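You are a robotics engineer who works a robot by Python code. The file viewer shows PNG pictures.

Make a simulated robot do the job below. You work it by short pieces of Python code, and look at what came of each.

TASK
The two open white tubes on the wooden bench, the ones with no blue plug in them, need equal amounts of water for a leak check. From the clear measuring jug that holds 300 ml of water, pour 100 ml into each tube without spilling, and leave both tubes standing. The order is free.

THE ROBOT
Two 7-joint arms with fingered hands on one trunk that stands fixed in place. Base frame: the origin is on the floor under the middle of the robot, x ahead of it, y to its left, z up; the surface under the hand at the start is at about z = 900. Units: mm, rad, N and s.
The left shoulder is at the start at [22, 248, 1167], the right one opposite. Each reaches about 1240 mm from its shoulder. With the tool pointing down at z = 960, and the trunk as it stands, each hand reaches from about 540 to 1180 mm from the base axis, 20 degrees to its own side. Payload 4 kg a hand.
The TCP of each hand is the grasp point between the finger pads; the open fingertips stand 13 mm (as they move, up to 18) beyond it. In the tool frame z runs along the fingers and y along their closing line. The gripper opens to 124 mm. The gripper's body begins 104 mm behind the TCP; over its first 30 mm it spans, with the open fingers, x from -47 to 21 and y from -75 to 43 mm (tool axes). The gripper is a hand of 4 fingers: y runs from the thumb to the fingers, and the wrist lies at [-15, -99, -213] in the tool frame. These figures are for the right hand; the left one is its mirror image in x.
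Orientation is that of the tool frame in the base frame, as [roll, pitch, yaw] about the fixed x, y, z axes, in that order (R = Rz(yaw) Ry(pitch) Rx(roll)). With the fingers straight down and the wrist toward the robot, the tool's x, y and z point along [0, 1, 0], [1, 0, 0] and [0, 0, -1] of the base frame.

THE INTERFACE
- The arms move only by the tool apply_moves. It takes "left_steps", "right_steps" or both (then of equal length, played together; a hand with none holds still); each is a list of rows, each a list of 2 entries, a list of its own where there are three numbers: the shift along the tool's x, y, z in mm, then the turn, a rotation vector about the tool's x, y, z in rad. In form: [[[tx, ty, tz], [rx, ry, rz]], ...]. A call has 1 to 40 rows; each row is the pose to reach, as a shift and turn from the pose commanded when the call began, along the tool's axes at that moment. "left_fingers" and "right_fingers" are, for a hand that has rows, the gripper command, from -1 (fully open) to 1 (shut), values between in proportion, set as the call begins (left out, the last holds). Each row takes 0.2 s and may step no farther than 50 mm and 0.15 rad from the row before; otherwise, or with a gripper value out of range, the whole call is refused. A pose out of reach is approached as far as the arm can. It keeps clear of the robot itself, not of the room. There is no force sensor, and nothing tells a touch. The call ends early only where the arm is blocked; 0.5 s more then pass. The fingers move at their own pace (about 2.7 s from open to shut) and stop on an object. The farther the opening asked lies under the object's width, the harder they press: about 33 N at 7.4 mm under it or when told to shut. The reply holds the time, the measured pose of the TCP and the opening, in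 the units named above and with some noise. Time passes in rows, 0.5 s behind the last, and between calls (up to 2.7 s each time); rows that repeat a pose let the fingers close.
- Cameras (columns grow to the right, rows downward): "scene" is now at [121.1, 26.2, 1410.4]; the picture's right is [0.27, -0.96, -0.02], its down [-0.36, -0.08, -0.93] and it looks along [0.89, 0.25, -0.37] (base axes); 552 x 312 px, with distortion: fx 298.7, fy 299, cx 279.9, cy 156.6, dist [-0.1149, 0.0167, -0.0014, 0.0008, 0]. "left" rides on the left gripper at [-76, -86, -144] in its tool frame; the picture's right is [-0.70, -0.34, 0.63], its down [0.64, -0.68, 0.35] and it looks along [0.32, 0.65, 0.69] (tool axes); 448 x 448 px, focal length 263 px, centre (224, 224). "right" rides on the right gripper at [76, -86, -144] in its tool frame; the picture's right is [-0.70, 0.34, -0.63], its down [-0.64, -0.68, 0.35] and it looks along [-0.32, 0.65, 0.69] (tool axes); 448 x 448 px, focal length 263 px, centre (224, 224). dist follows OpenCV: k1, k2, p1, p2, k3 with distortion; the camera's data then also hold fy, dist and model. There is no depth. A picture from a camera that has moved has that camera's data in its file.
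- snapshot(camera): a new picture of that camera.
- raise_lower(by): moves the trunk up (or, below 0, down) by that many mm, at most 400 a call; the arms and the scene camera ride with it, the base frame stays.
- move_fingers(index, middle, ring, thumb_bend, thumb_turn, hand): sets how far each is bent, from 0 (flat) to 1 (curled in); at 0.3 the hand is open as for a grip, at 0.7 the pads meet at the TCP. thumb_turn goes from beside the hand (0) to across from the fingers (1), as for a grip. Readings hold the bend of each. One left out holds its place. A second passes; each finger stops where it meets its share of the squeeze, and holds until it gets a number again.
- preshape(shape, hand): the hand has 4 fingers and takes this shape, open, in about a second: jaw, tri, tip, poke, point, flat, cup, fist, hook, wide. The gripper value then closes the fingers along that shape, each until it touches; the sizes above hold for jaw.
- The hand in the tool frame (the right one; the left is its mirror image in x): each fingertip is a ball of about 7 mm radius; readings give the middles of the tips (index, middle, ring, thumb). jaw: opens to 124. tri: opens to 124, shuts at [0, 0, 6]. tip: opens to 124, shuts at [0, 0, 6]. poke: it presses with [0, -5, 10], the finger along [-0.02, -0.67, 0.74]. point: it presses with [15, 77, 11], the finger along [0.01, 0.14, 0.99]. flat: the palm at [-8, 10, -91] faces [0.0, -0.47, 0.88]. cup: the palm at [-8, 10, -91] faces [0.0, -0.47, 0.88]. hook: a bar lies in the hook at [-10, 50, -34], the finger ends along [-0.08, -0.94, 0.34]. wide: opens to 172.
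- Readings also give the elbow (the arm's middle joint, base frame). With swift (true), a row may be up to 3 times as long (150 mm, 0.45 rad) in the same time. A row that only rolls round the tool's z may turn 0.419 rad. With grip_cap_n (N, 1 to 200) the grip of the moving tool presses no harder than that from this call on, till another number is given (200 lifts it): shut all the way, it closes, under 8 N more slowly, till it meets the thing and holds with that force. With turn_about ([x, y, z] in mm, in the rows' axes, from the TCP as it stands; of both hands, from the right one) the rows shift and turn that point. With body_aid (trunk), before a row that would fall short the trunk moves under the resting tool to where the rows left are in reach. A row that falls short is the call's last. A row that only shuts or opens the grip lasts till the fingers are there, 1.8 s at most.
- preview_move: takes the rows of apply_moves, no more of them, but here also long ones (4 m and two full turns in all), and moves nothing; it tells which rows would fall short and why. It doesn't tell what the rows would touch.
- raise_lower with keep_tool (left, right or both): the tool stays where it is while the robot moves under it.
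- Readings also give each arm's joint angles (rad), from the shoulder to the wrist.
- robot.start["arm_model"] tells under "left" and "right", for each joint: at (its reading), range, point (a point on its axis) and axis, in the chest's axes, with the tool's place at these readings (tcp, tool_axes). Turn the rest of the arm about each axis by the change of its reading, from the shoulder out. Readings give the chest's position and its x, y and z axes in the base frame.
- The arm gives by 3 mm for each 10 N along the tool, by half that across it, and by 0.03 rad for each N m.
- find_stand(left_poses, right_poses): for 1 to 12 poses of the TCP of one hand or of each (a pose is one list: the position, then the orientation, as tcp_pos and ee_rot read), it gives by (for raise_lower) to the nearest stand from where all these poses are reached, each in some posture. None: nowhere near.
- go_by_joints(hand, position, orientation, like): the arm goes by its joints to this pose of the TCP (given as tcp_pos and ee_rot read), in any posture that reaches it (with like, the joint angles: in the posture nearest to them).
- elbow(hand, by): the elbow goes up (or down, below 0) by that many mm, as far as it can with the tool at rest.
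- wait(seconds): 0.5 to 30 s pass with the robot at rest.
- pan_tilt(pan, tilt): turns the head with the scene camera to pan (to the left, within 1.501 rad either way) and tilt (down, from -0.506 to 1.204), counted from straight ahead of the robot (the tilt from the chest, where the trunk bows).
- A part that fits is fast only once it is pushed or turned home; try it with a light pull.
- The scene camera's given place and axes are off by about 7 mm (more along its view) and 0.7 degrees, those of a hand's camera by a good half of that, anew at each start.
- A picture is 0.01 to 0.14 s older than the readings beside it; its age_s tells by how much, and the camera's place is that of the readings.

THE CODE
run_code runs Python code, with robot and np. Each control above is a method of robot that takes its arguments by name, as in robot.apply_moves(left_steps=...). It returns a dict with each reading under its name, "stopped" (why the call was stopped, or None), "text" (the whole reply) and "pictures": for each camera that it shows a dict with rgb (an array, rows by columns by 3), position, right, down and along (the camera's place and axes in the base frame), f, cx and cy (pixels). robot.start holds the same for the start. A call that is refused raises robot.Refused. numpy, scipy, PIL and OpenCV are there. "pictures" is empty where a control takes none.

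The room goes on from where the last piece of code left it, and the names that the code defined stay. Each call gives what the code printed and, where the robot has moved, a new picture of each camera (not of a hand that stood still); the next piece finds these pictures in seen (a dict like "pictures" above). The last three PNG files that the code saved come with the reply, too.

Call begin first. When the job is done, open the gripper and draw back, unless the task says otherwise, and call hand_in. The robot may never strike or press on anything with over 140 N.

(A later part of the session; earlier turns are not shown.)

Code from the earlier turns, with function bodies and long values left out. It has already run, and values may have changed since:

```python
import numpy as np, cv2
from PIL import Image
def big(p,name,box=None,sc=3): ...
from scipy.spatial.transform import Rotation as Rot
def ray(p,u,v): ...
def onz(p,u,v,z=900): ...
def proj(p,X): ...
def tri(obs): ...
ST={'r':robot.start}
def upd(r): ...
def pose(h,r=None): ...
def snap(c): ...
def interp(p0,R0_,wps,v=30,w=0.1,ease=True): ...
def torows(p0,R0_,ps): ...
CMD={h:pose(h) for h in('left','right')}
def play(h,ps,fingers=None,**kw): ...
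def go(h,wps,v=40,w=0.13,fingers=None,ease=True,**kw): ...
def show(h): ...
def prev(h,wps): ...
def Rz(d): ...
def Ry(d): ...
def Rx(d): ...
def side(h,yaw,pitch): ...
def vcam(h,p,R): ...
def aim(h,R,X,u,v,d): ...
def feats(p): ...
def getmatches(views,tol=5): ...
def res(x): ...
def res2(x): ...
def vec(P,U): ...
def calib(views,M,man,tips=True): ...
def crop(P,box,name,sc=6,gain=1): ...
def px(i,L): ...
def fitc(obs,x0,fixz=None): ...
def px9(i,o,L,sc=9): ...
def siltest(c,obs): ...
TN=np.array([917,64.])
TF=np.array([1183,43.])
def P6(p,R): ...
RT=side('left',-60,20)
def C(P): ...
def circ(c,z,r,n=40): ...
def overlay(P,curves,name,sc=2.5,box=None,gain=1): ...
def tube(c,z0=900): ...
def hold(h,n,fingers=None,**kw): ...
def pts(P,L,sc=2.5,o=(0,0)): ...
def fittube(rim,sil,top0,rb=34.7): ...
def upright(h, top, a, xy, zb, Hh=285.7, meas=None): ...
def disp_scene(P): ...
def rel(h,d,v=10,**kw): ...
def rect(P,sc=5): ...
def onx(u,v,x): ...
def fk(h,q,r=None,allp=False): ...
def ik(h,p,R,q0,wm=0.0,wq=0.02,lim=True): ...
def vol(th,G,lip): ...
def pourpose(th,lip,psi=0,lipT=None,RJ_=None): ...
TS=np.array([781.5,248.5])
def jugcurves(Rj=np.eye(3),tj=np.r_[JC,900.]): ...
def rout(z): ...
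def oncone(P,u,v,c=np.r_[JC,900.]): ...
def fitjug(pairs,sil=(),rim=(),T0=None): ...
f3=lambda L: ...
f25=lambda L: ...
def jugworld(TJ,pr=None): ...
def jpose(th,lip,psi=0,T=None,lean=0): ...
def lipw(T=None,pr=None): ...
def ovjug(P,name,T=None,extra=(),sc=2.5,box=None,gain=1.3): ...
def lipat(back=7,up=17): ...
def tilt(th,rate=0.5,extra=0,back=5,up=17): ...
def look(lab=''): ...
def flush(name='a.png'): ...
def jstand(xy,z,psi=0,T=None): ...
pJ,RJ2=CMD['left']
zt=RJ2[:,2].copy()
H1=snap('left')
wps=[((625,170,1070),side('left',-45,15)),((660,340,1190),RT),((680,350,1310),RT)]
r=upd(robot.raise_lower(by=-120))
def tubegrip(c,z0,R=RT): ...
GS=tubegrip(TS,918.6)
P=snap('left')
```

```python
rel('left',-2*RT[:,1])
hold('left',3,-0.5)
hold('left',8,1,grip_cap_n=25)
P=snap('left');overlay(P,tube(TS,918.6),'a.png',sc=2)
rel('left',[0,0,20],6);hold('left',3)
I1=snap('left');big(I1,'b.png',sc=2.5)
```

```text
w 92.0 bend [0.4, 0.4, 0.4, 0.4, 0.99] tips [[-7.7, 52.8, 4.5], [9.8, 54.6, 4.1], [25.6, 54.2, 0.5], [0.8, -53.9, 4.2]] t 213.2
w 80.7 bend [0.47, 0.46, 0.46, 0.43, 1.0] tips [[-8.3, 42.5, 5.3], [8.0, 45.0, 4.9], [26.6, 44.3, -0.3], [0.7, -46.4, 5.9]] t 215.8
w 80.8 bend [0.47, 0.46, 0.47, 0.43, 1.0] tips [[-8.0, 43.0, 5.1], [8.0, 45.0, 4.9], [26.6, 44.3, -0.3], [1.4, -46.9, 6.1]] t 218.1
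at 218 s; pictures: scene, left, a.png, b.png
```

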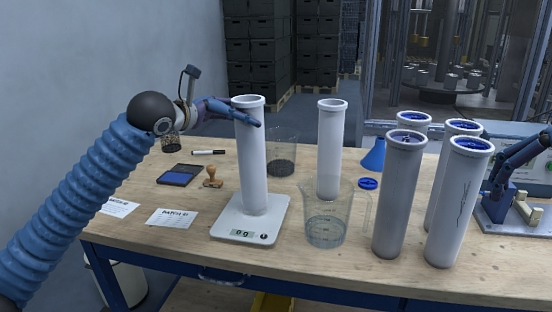

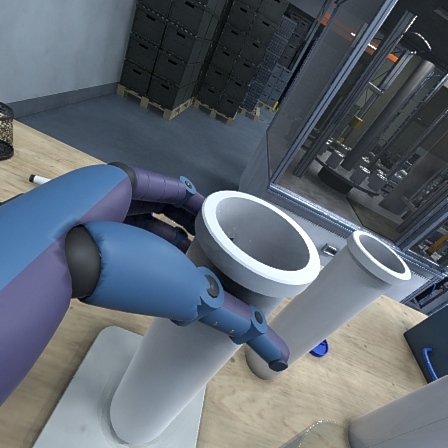

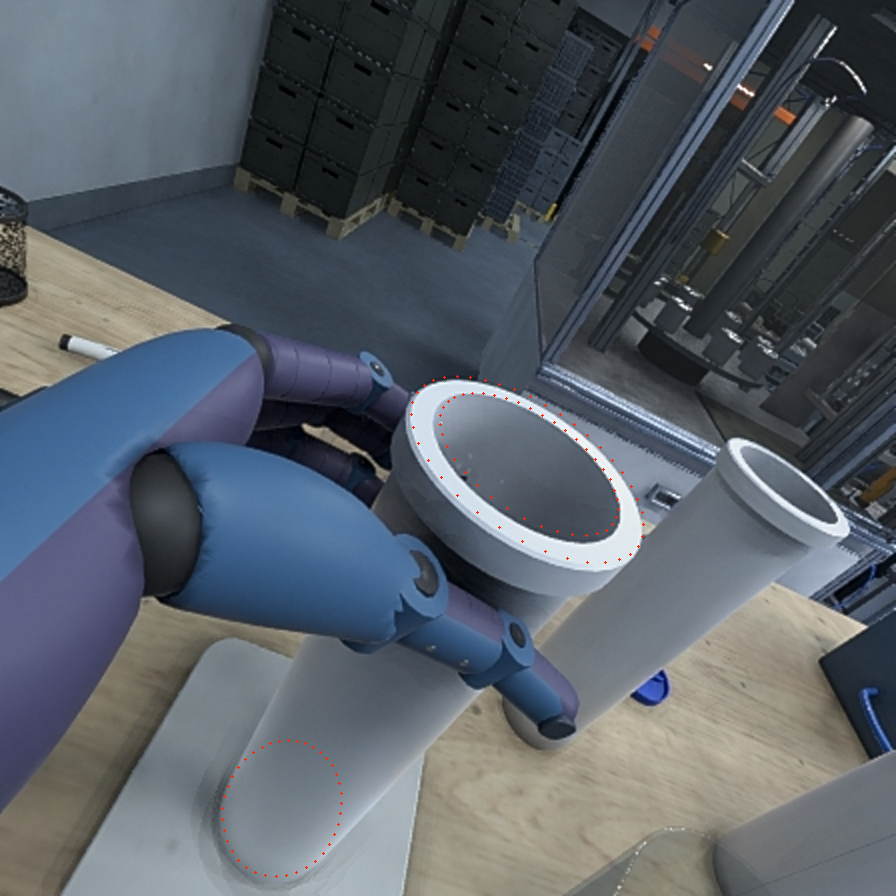

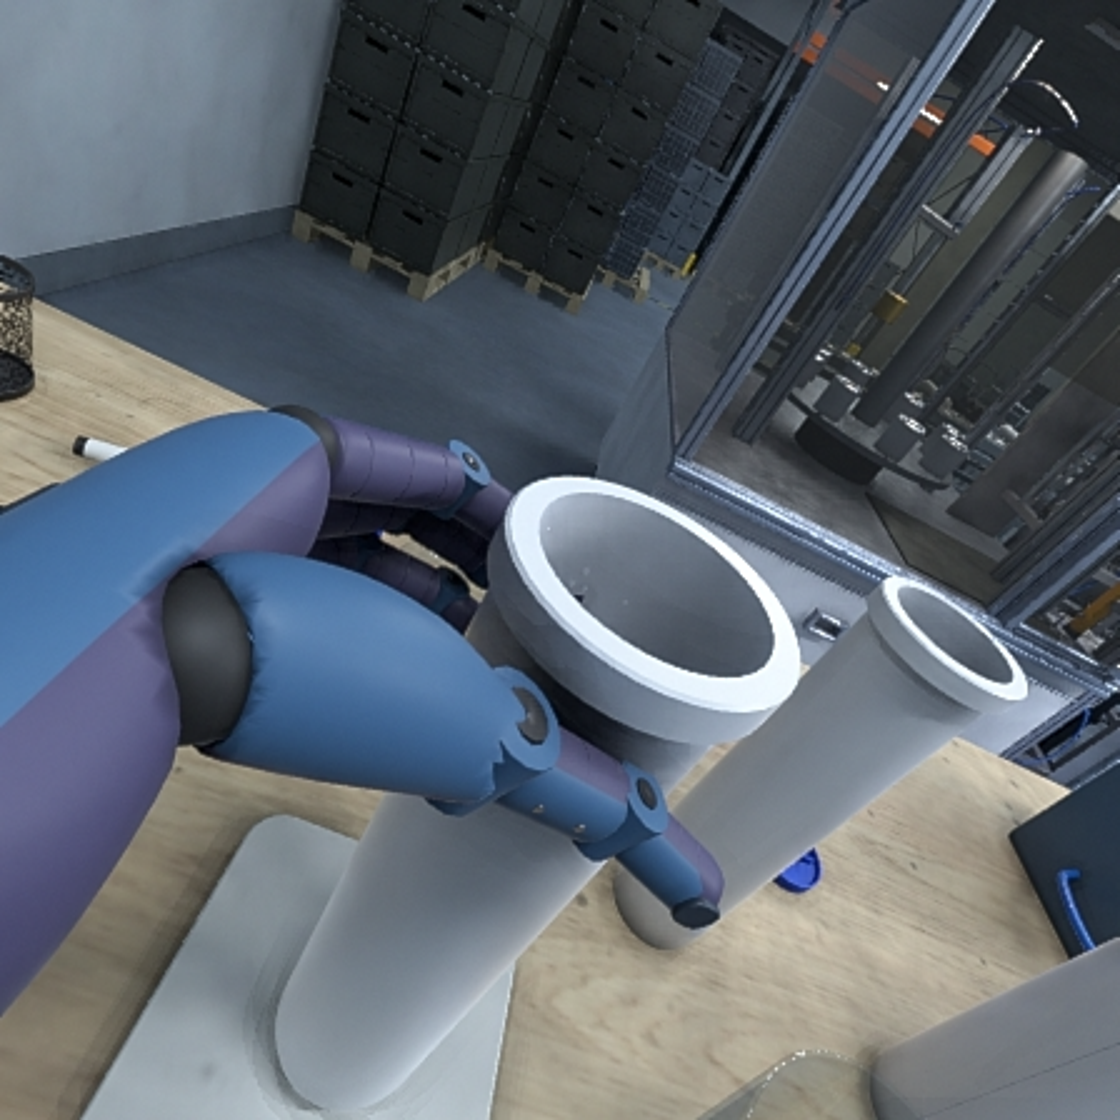

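```python
GF2=tubegrip(TF,900)-2*RT[:,1]
wps=[((800,255,1312),RT),((1040,215,1315),RT),((1150,90,1305),RT),(GF2+[0,0,25],RT)]
r=prev('left',wps)
assert 'every row is in reach' in r['text']
go('left',wps,v=25)
hold('left',3)
I2=snap('left');big(I2,'b.png',sc=2.5)
```

```text
every row is in reach
left fingertips at the last pose, as now bent (base frame): [[1218.0, 53.0, 1174.0], [1217.0, 59.0, 1159.0], [1211.0, 67.0, 1145.0], [1139.0, 9.0, 1166.0]]
left t 228.9 p [1177.4   37.  1169.7] err [-0.172  0.598  2.7  ] rot err [ 0.006 -0.005 -0.002] w 80.0 q [1.428, 0.117, -0.635, 0.691, 0.796, -0.623, 1.248] elb [536.6, 286.5, 1095.0]
w 80.0 bend [0.47, 0.46, 0.47, 0.42, 1.0] tips [[-7.0, 42.4, 5.0], [9.7, 44.0, 3.7], [24.8, 43.1, 1.6], [0.6, -46.1, 5.8]] t 229.5
at 230 s; pictures: scene, left, b.png
```

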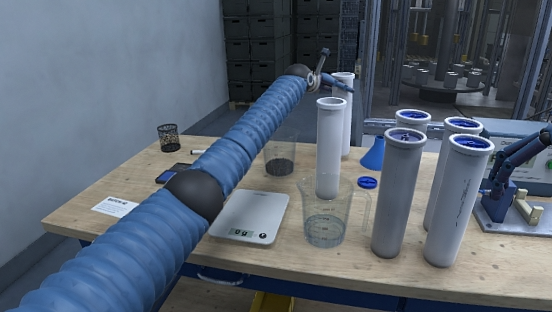

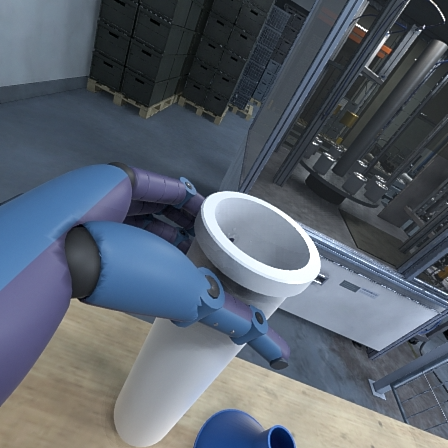

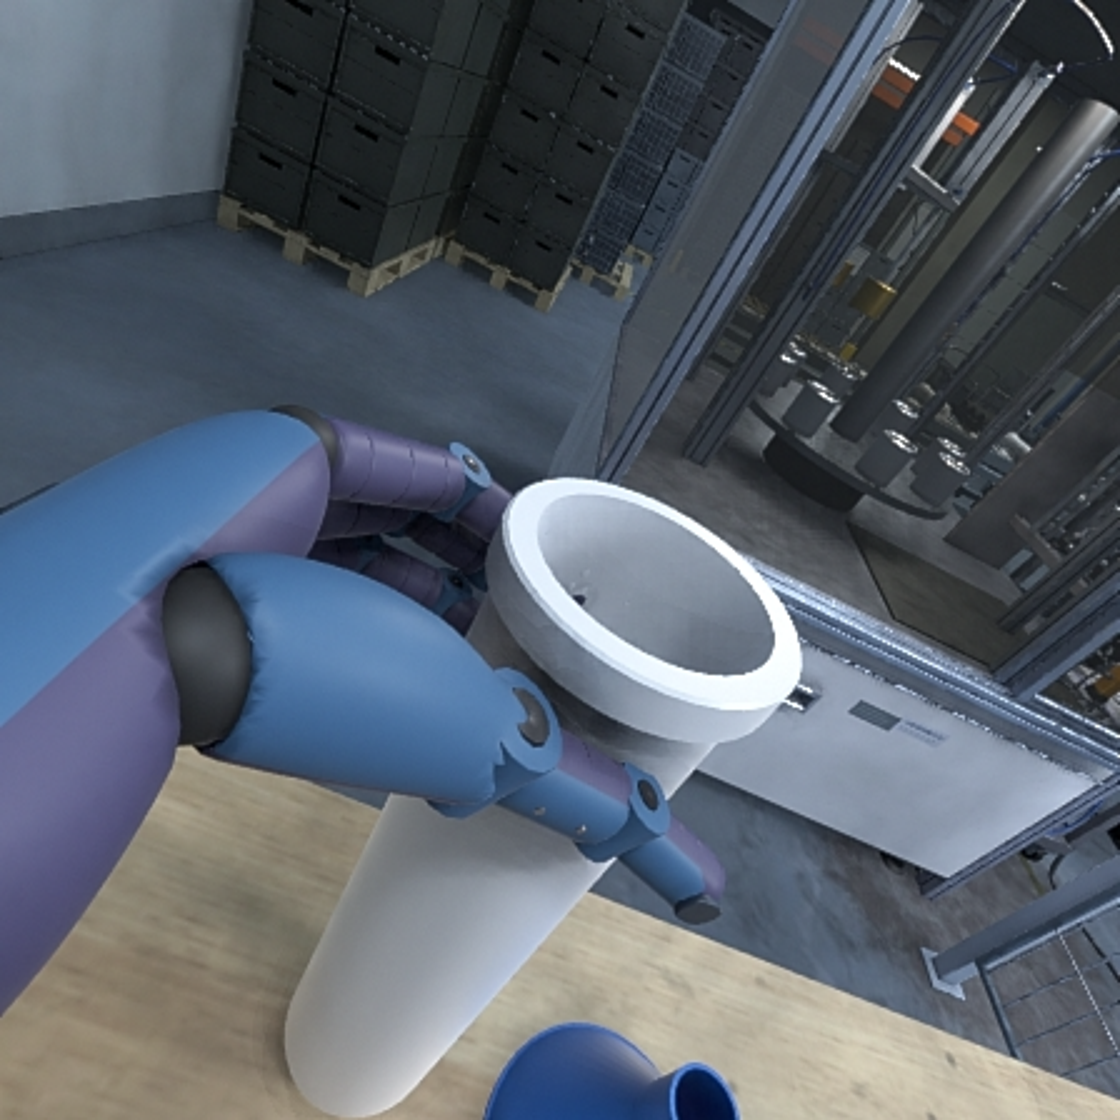

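```python
t1,a1=fittube(pts(I2,[(585,494),(538,535),(580,606),(670,663),(735,675),(774,640),(735,570),(660,515)]),pts(I2,[(392,797),(325,930),(290,1005),(712,750),(600,878),(490,1005),(425,1075)]),np.r_[TF,1211])
pp,RR=upright('left',t1,a1,TF,900+5);print(pp,Rot.from_matrix(RR@RT.T).as_rotvec(degrees=True))
go('left',[(pp,RR)],v=8,w=0.01)
ims=[]
for dz in (0,-3,-2,-1.5):
    rel('left',[0,0,dz],4);play('left',[CMD['left']]);P=snap('left');print(pose('left')[0],pose('left')[0]-CMD['left'][0],ST['r']['left_fingertips'])
    ims.append(np.vstack([cv2.resize(P['rgb'][180:300,190:330],None,fx=2.5,fy=2.5,interpolation=cv2.INTER_CUBIC),cv2.resize(P['rgb'][368:448,90:230],None,fx=2.5,fy=2.5,interpolation=cv2.INTER_CUBIC)]))
Image.fromarray(np.hstack(ims)).save('a.png');overlay(P,tube(TF),'b.png',sc=2)
```

```text
top [1180.667   43.945 1212.488] axis [0.013 0.032 0.999] bottom [1177.04    34.852  926.956] rms 0.33
[1180.484   36.909 1144.959] [ 1.824 -0.728  0.   ]
left t 231.1 p [1180.6   37.4 1147.2] err [0.116 0.491 2.241] rot err [-0.003 -0.001 -0.002] w 80.0 q [1.408, 0.113, -0.639, 0.682, 0.789, -0.597, 1.223] elb [533.9, 284.4, 1085.4]
[1180.6   37.4 1147.4] [0.116 0.491 2.441] [[-7.0, 42.4, 5.0], [9.7, 44.0, 3.7], [24.8, 43.1, 1.6], [1.4, -45.9, 6.4]]
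[1180.3   38.6 1145. ] [-0.184  1.691  3.041] [[-7.0, 42.4, 5.0], [9.7, 44.0, 3.7], [24.8, 43.1, 1.6], [1.4, -45.9, 6.4]]
[1179.6   38.2 1144.1] [-0.884  1.291  4.141] [[-7.0, 42.4, 5.0], [9.7, 44.0, 3.7], [24.6, 43.1, 0.6], [1.4, -45.9, 6.4]]
[1178.9   37.7 1144.2] [-1.584  0.791  5.741] [[-7.0, 42.4, 5.0], [9.7, 44.0, 3.7], [25.7, 43.3, 1.3], [0.3, -46.7, 5.5]]
at 235 s; pictures: scene, left, a.png, b.png
```

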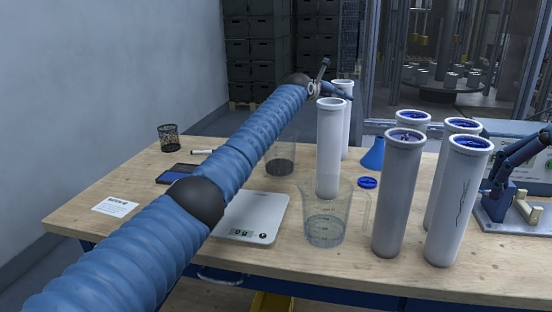

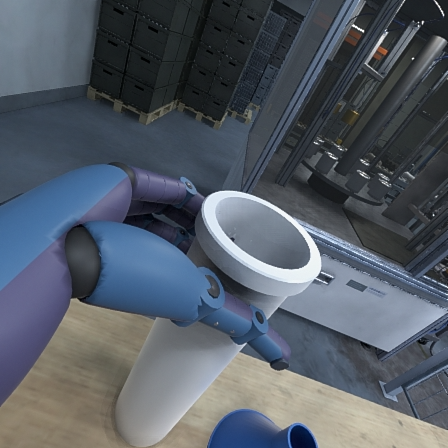

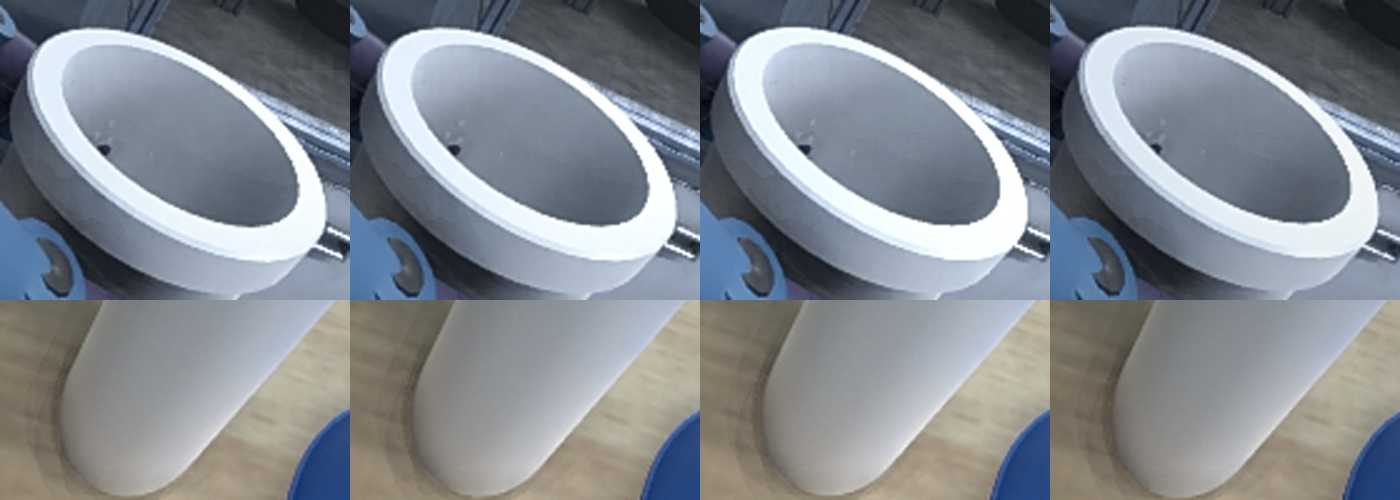

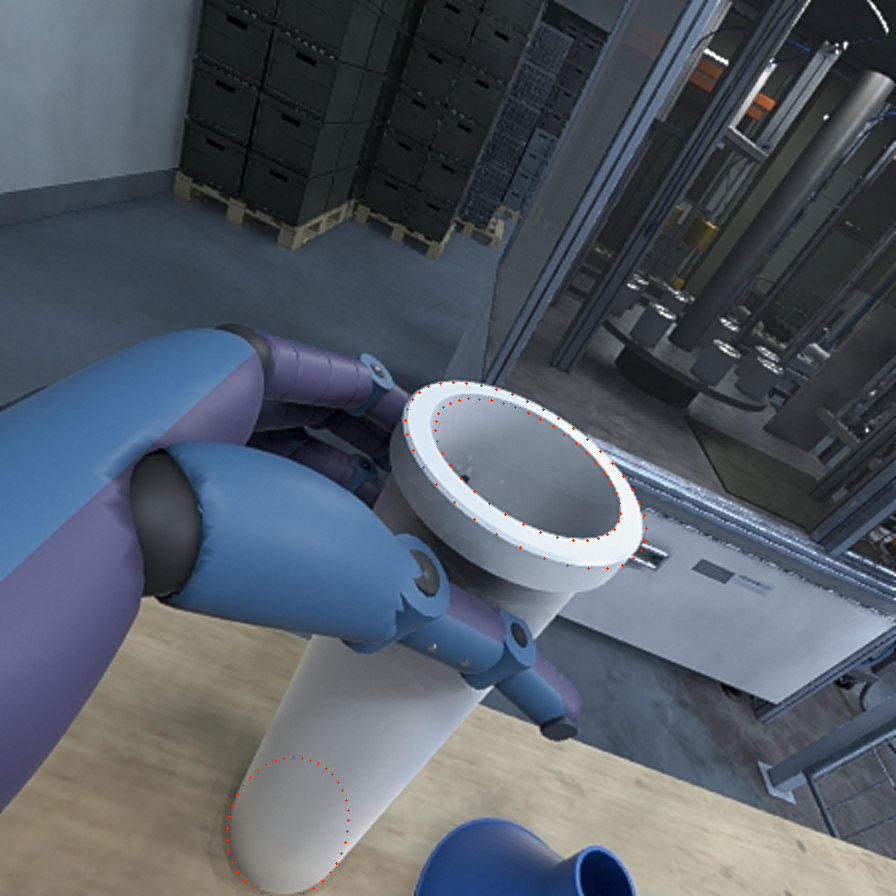

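```python
rel('left',[0,0,2],4)
hold('left',5,-0.55);hold('left',6,-1)
P=snap('left');overlay(P,tube(TF),'a.png',sc=2)
pc,Rc=CMD['left']
go('left',[(pc-Rc[:,2]*120,RT)],v=20)
P=snap('left');overlay(P,tube(TF),'b.png',sc=2)
GN=tubegrip(TN,900)-2*RT[:,1]
go('left',[((1030,240,1230),RT),((865,210,1215),RT),(GN-RT[:,2]*100,RT)],v=30)
P=snap('left');overlay(P,tube(TN),'c.png',sc=2)
```

```text
w 96.8 bend [0.39, 0.39, 0.39, 0.39, 0.99] tips [[-8.6, 55.1, 4.5], [7.7, 54.2, 4.5], [25.6, 55.9, 0.3], [0.2, -55.8, 3.9]] t 237.7
w 114.6 bend [0.3, 0.3, 0.3, 0.08, 0.98] tips [[-8.3, 69.1, 5.3], [8.5, 68.4, 5.0], [25.3, 70.2, -0.4], [0.5, -69.1, 0.8]] t 243.9
left t 247.1 p [1122.8  135.  1186.3] err [-0.766  1.78   2.43 ] rot err [ 0.008 -0.006 -0.002] w 114.6 q [1.323, 0.314, -0.614, 1.011, 0.82, -0.754, 1.312] elb [509.5, 387.7, 1053.0]
left t 252.6 p [ 863.1  139.5 1177.1] err [-1.487  0.718  0.898] rot err [ 0.008 -0.006 -0.002] w 114.6 q [0.998, 0.604, -0.534, 1.874, 0.637, -1.068, 1.752] elb [395.3, 529.7, 943.0]
at 253 s; pictures: scene, left, a.png, b.png, c.png
```

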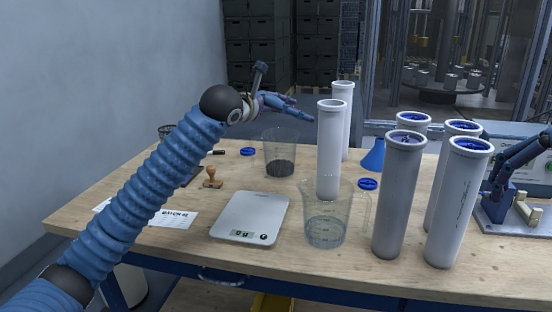

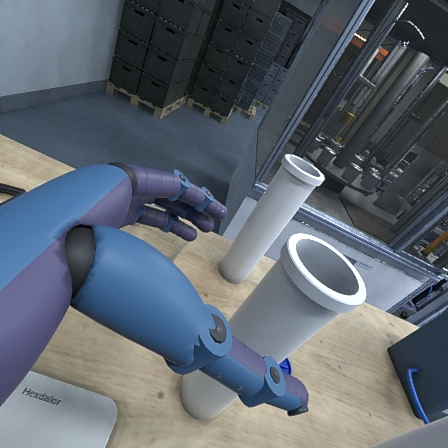

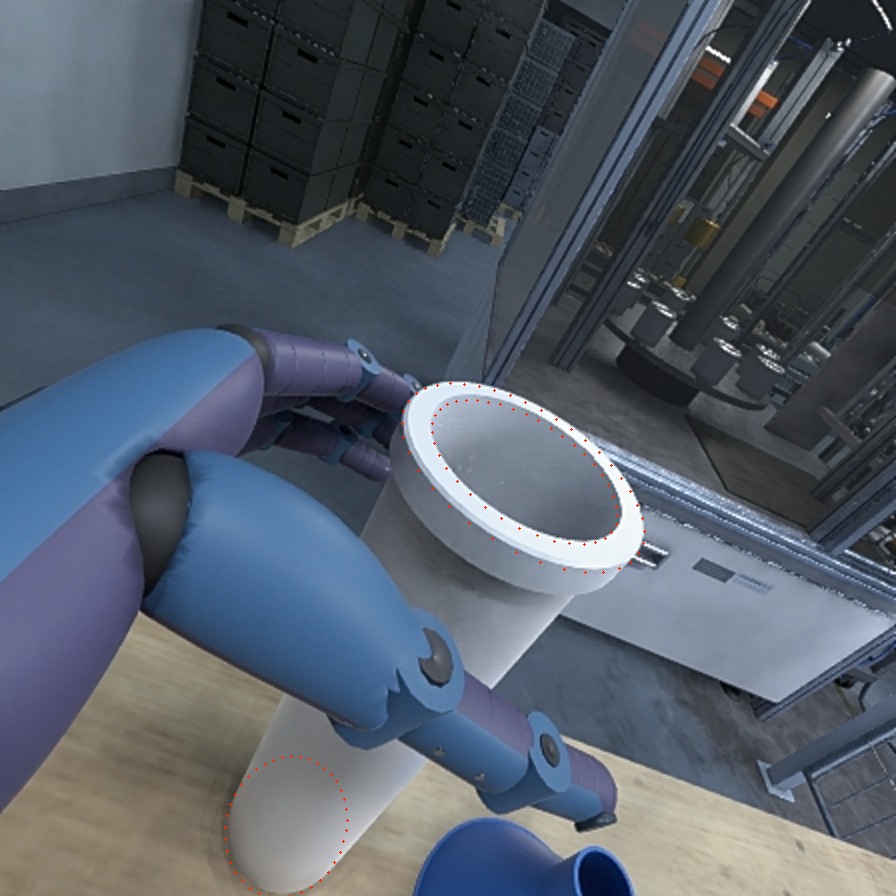

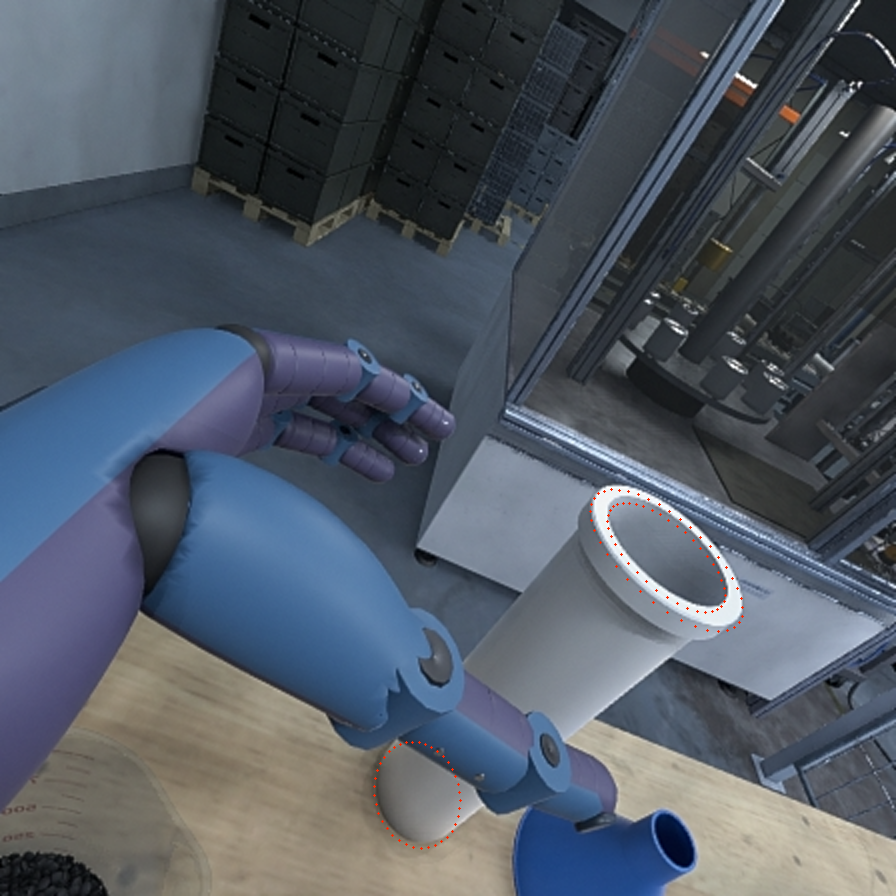

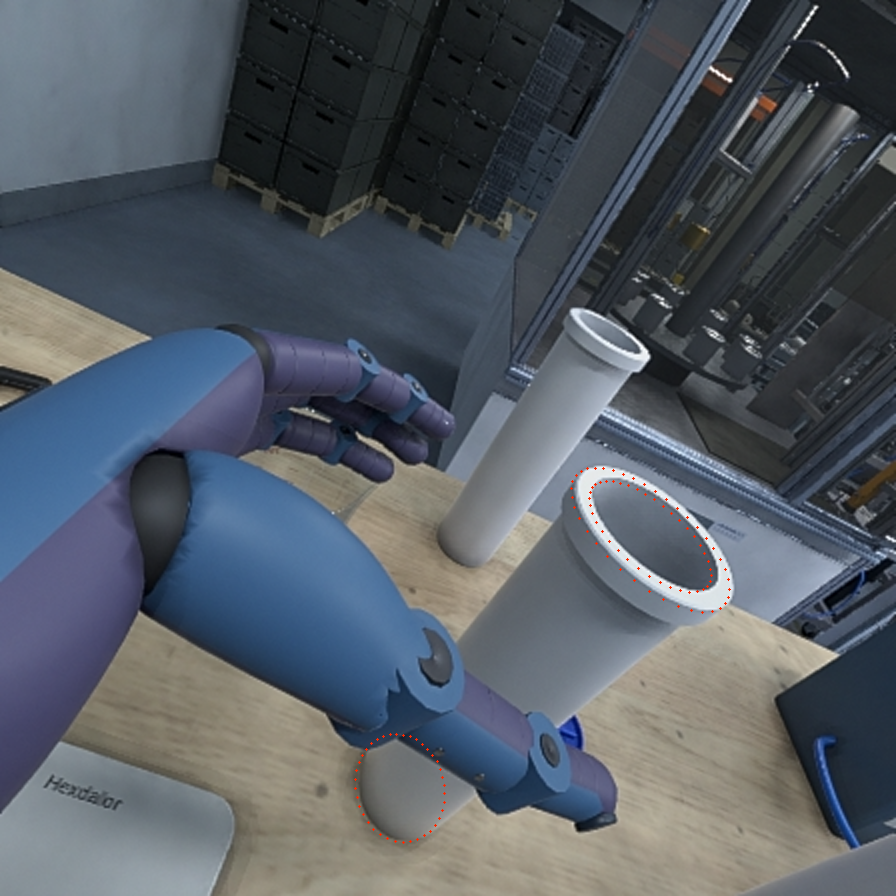

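```python
go('left',[(GN+[1.5,-1,0],RT)],v=15)
P=snap('left');overlay(P,tube(TN),'a.png',sc=2)
hold('left',3,-0.5)
hold('left',8,1,grip_cap_n=25)
rel('left',[0,0,25],6);hold('left',3)
I3=snap('left');overlay(I3,tube(TN,925),'b.png',sc=2)
```

```text
left t 257.4 p [ 913.5   57.  1145. ] err [0.428 0.598 3.   ] rot err [ 0.007 -0.005 -0.002] w 114.6 q [1.028, 0.452, -0.614, 1.742, 0.503, -1.026, 1.77] elb [434.8, 458.3, 927.3]
w 92.9 bend [0.4, 0.4, 0.4, 0.4, 0.99] tips [[-8.1, 53.0, 5.5], [8.4, 53.6, 4.4], [24.7, 53.5, 0.1], [-0.4, -54.5, 3.9]] t 261.0
w 81.6 bend [0.46, 0.45, 0.45, 0.42, 1.0] tips [[-7.5, 44.0, 5.2], [8.5, 44.8, 4.5], [26.0, 46.4, 0.7], [0.2, -43.7, 7.0]] t 263.3
w 80.9 bend [0.46, 0.46, 0.46, 0.43, 1.0] tips [[-7.5, 43.4, 4.5], [8.6, 44.5, 5.2], [25.2, 45.6, 0.7], [1.2, -46.9, 5.6]] t 265.8
at 266 s; pictures: scene, left, a.png, b.png
```

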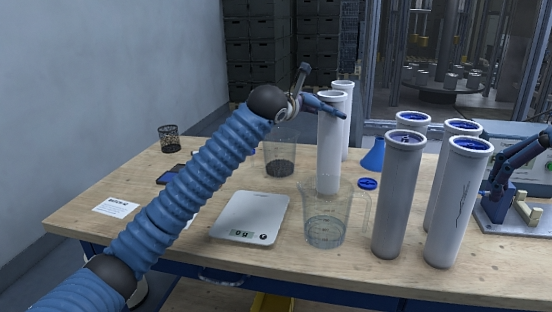

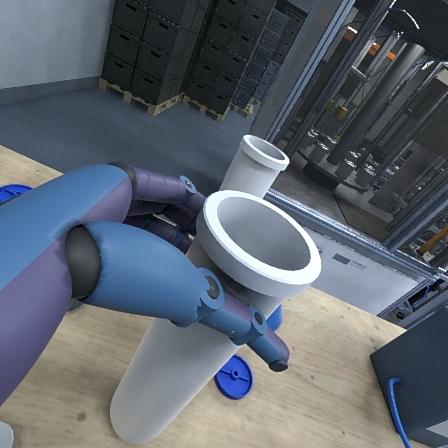

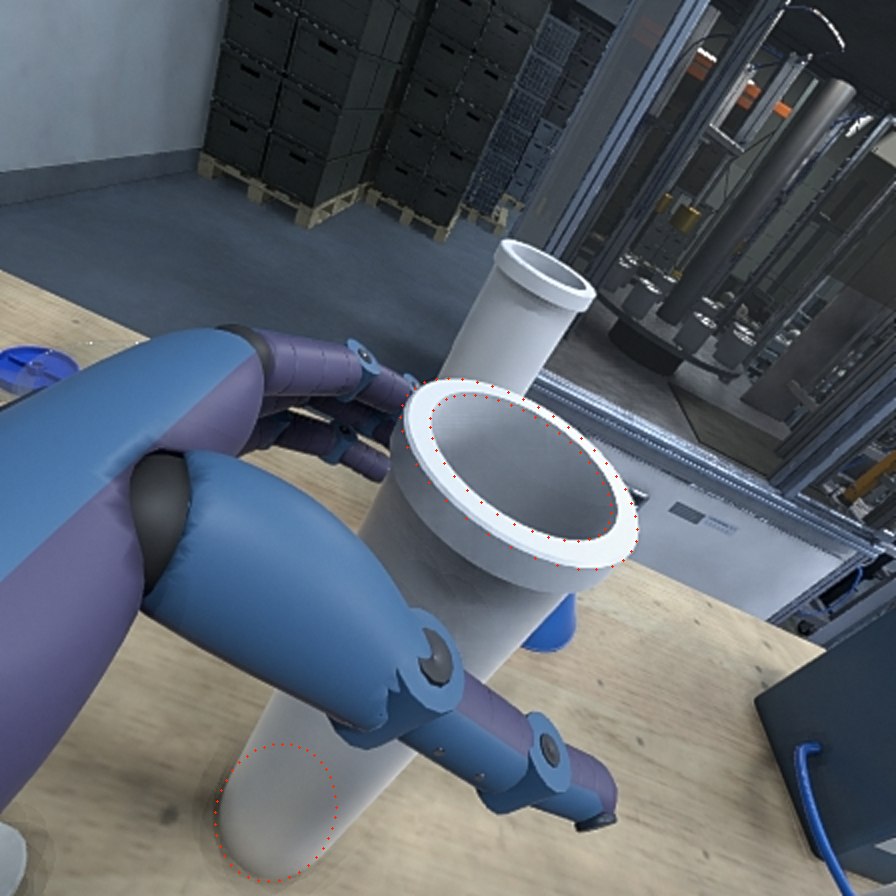

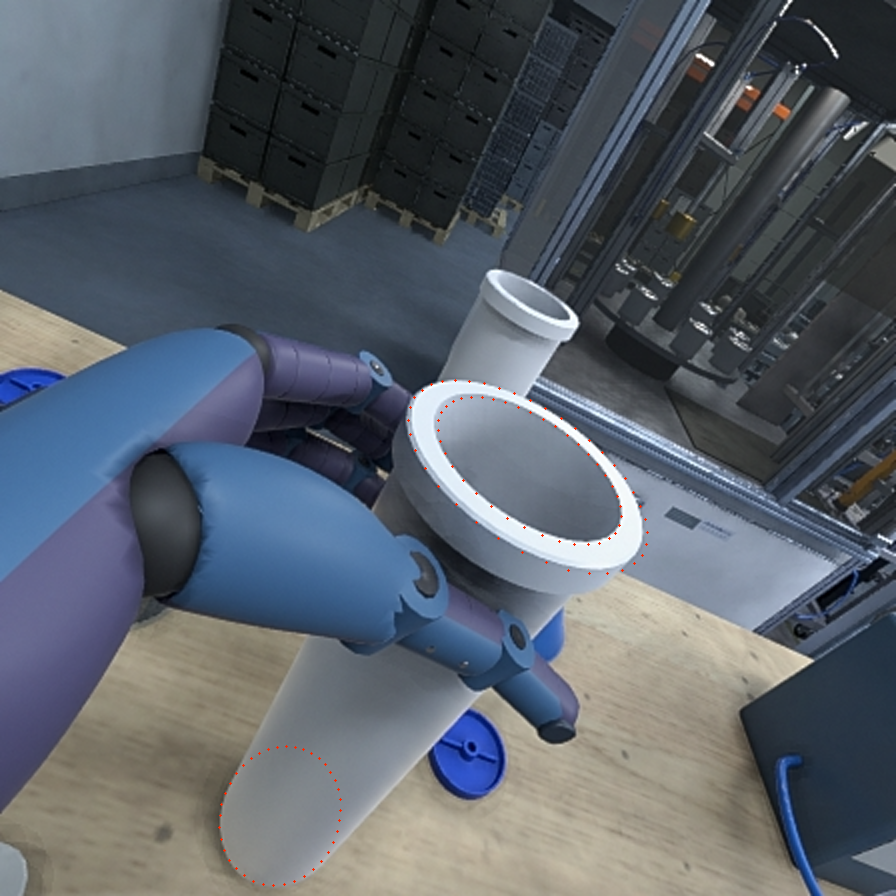

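```python
GS2=tubegrip(TS,918.6)-2*RT[:,1]
go('left',[((890,160,1210),RT),(GS2+[0,0,45],RT),(GS2+[0,0,18],RT)],v=22)
hold('left',3)
I4=snap('left');big(I4,'b.png',sc=2.5)
```

```text
left t 270.9 p [ 778.1  243.3 1179.9] err [2.028 1.398 1.3  ] rot err [ 0.007 -0.005 -0.002] w 80.9 q [0.848, 0.838, -0.382, 2.056, 0.808, -1.045, 1.747] elb [303.7, 626.2, 945.7]
w 80.9 bend [0.46, 0.46, 0.46, 0.43, 1.0] tips [[-7.5, 43.5, 5.6], [8.6, 44.5, 5.2], [24.3, 44.8, 0.4], [-0.1, -46.6, 5.7]] t 271.6
at 272 s; pictures: scene, left, b.png
```

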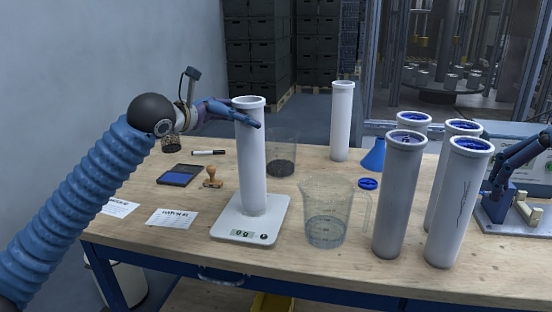

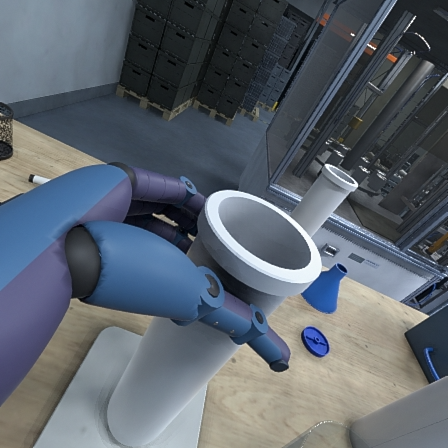

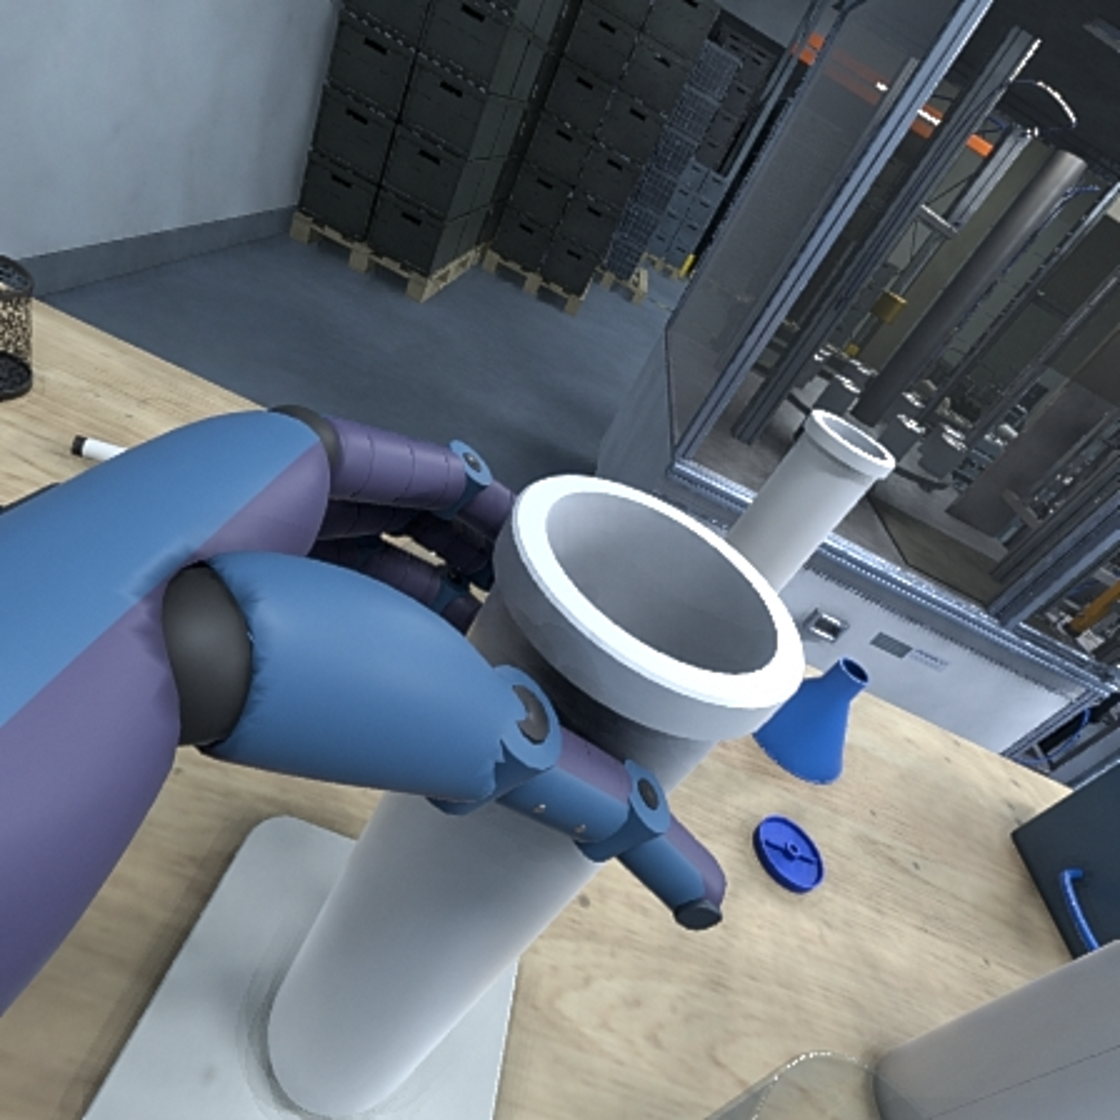

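```python
t1,a1=fittube(pts(I4,[(592,491),(546,530),(588,602),(677,659),(740,673),(778,638),(738,566),(665,513)]),pts(I4,[(386,795),(315,925),(275,1005),(712,745),(590,875),(480,1000),(410,1075)]),np.r_[TS,1222])
pp,RR=upright('left',t1,a1,TS,918.6+4);print(pp,Rot.from_matrix(RR@RT.T).as_rotvec(degrees=True))
go('left',[(pp,RR)],v=8,w=0.01)
ims=[]
for dz in (0,-2,-2):
    rel('left',[0,0,dz],4);play('left',[CMD['left']]);print(pose('left')[0],pose('left')[0]-CMD['left'][0]);ims.append(rect(snap('scene'),4))
Image.fromarray(np.hstack(ims)).save('a.png')
```

```text
top [ 781.594  250.737 1221.889] axis [0.011 0.006 1.   ] bottom [778.516 248.944 936.211] rms 0.4
[ 776.445  239.937 1164.899] [ 0.36  -0.617 -0.   ]
left t 272.5 p [ 776.4  240.4 1166.5] err [-0.045  0.463  1.601] rot err [ 0.003 -0.001 -0.003] w 80.9 q [0.82, 0.834, -0.382, 2.065, 0.784, -1.025, 1.747] elb [295.2, 624.9, 937.7]
[ 776.3  240.5 1166.6] [-0.145  0.563  1.701]
[ 776.7  240.1 1163.8] [0.255 0.163 0.901]
[ 774.5  241.  1163.3] [-1.945  1.063  2.401]
at 275 s; pictures: scene, left, a.png
```

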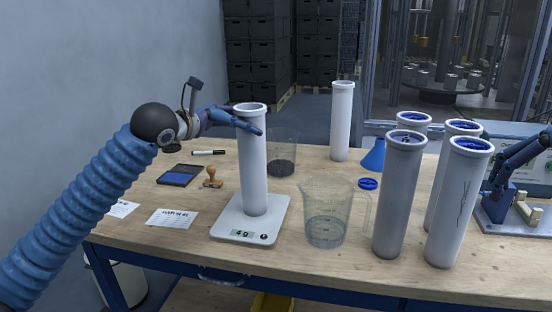

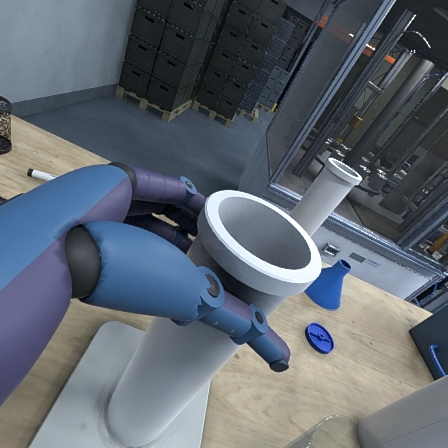

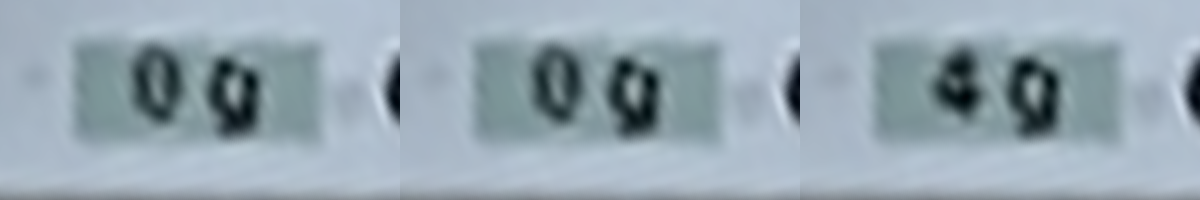

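```python
rel('left',[0,0,-1],4)
hold('left',5,-0.55);hold('left',6,-1)
I5=snap('left');overlay(I5,tube(TS,918.6),'a.png',sc=2.5)
pc,Rc=CMD['left']
go('left',[(pc-Rc[:,2]*130,RT),((665,345,1190),RT)],v=25)
r=upd(robot.raise_lower(by=120));print(r['chest position'])
upd(robot.pan_tilt(pan=0.22,tilt=0.58))
CMD['left']=pose('left');CMD['right']=pose('right')
play('left',[CMD['left']]*3);show('left');CMD['left']=pose('left')
wps=[((650,330,1180),RT),((610,250,1070),side('left',-62,35))]
r=prev('left',wps)
assert 'every row is in reach' in r['text']
go('left',wps,v=30)
D2=snap('left');overlay(D2,tube(TS,918.6)+jugcurves(np.eye(3),np.array([725.5,53,900])),'b.png',sc=2.5);Image.fromarray(rect(D2)).save('c.png')
```

```text
w 97.9 bend [0.39, 0.39, 0.39, 0.38, 0.99] tips [[-8.1, 54.1, 5.5], [9.0, 54.8, 4.7], [25.9, 55.6, 0.3], [-0.7, -57.2, 4.0]] t 277.5
w 116.9 bend [0.3, 0.3, 0.3, 0.34, 0.98] tips [[-7.7, 68.7, 5.7], [8.4, 69.1, 5.2], [24.9, 70.3, -0.3], [-0.8, -69.5, 2.0]] t 283.7
left t 287.4 p [ 666.2  345.7 1189.9] err [ 1.2  0.7 -0.1] rot err [ 0.005 -0.004 -0.002] w 116.9 q [0.52, 1.155, -0.065, 2.222, 1.049, -0.911, 1.752] elb [149.8, 723.5, 998.1]
[-24.4, 0.2, 1292.5]
left t 292.2 p [ 664.1  344.8 1311.6] err [-0.8 -1.3  0.7] rot err [0. 0. 0.] w 116.9 q [0.482, 1.009, 0.0, 2.201, 1.035, -1.033, 1.651] elb [169.8, 687.1, 1064.3]
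every row is in reach
left fingertips at the last pose, as now bent (base frame): [[676.0, 275.0, 1073.0], [671.0, 283.0, 1059.0], [666.0, 296.0, 1049.0], [550.0, 217.0, 1069.0]]
left t 296.4 p [ 610.1  250.7 1069. ] err [ 0.1  0.7 -1. ] rot err [-0.003  0.001  0.002] w 116.9 q [0.171, 0.873, -0.161, 2.353, 0.63, -1.058, 1.613] elb [99.8, 643.1, 968.0]
at 297 s; pictures: scene, right, left, a.png, b.png, c.png
```

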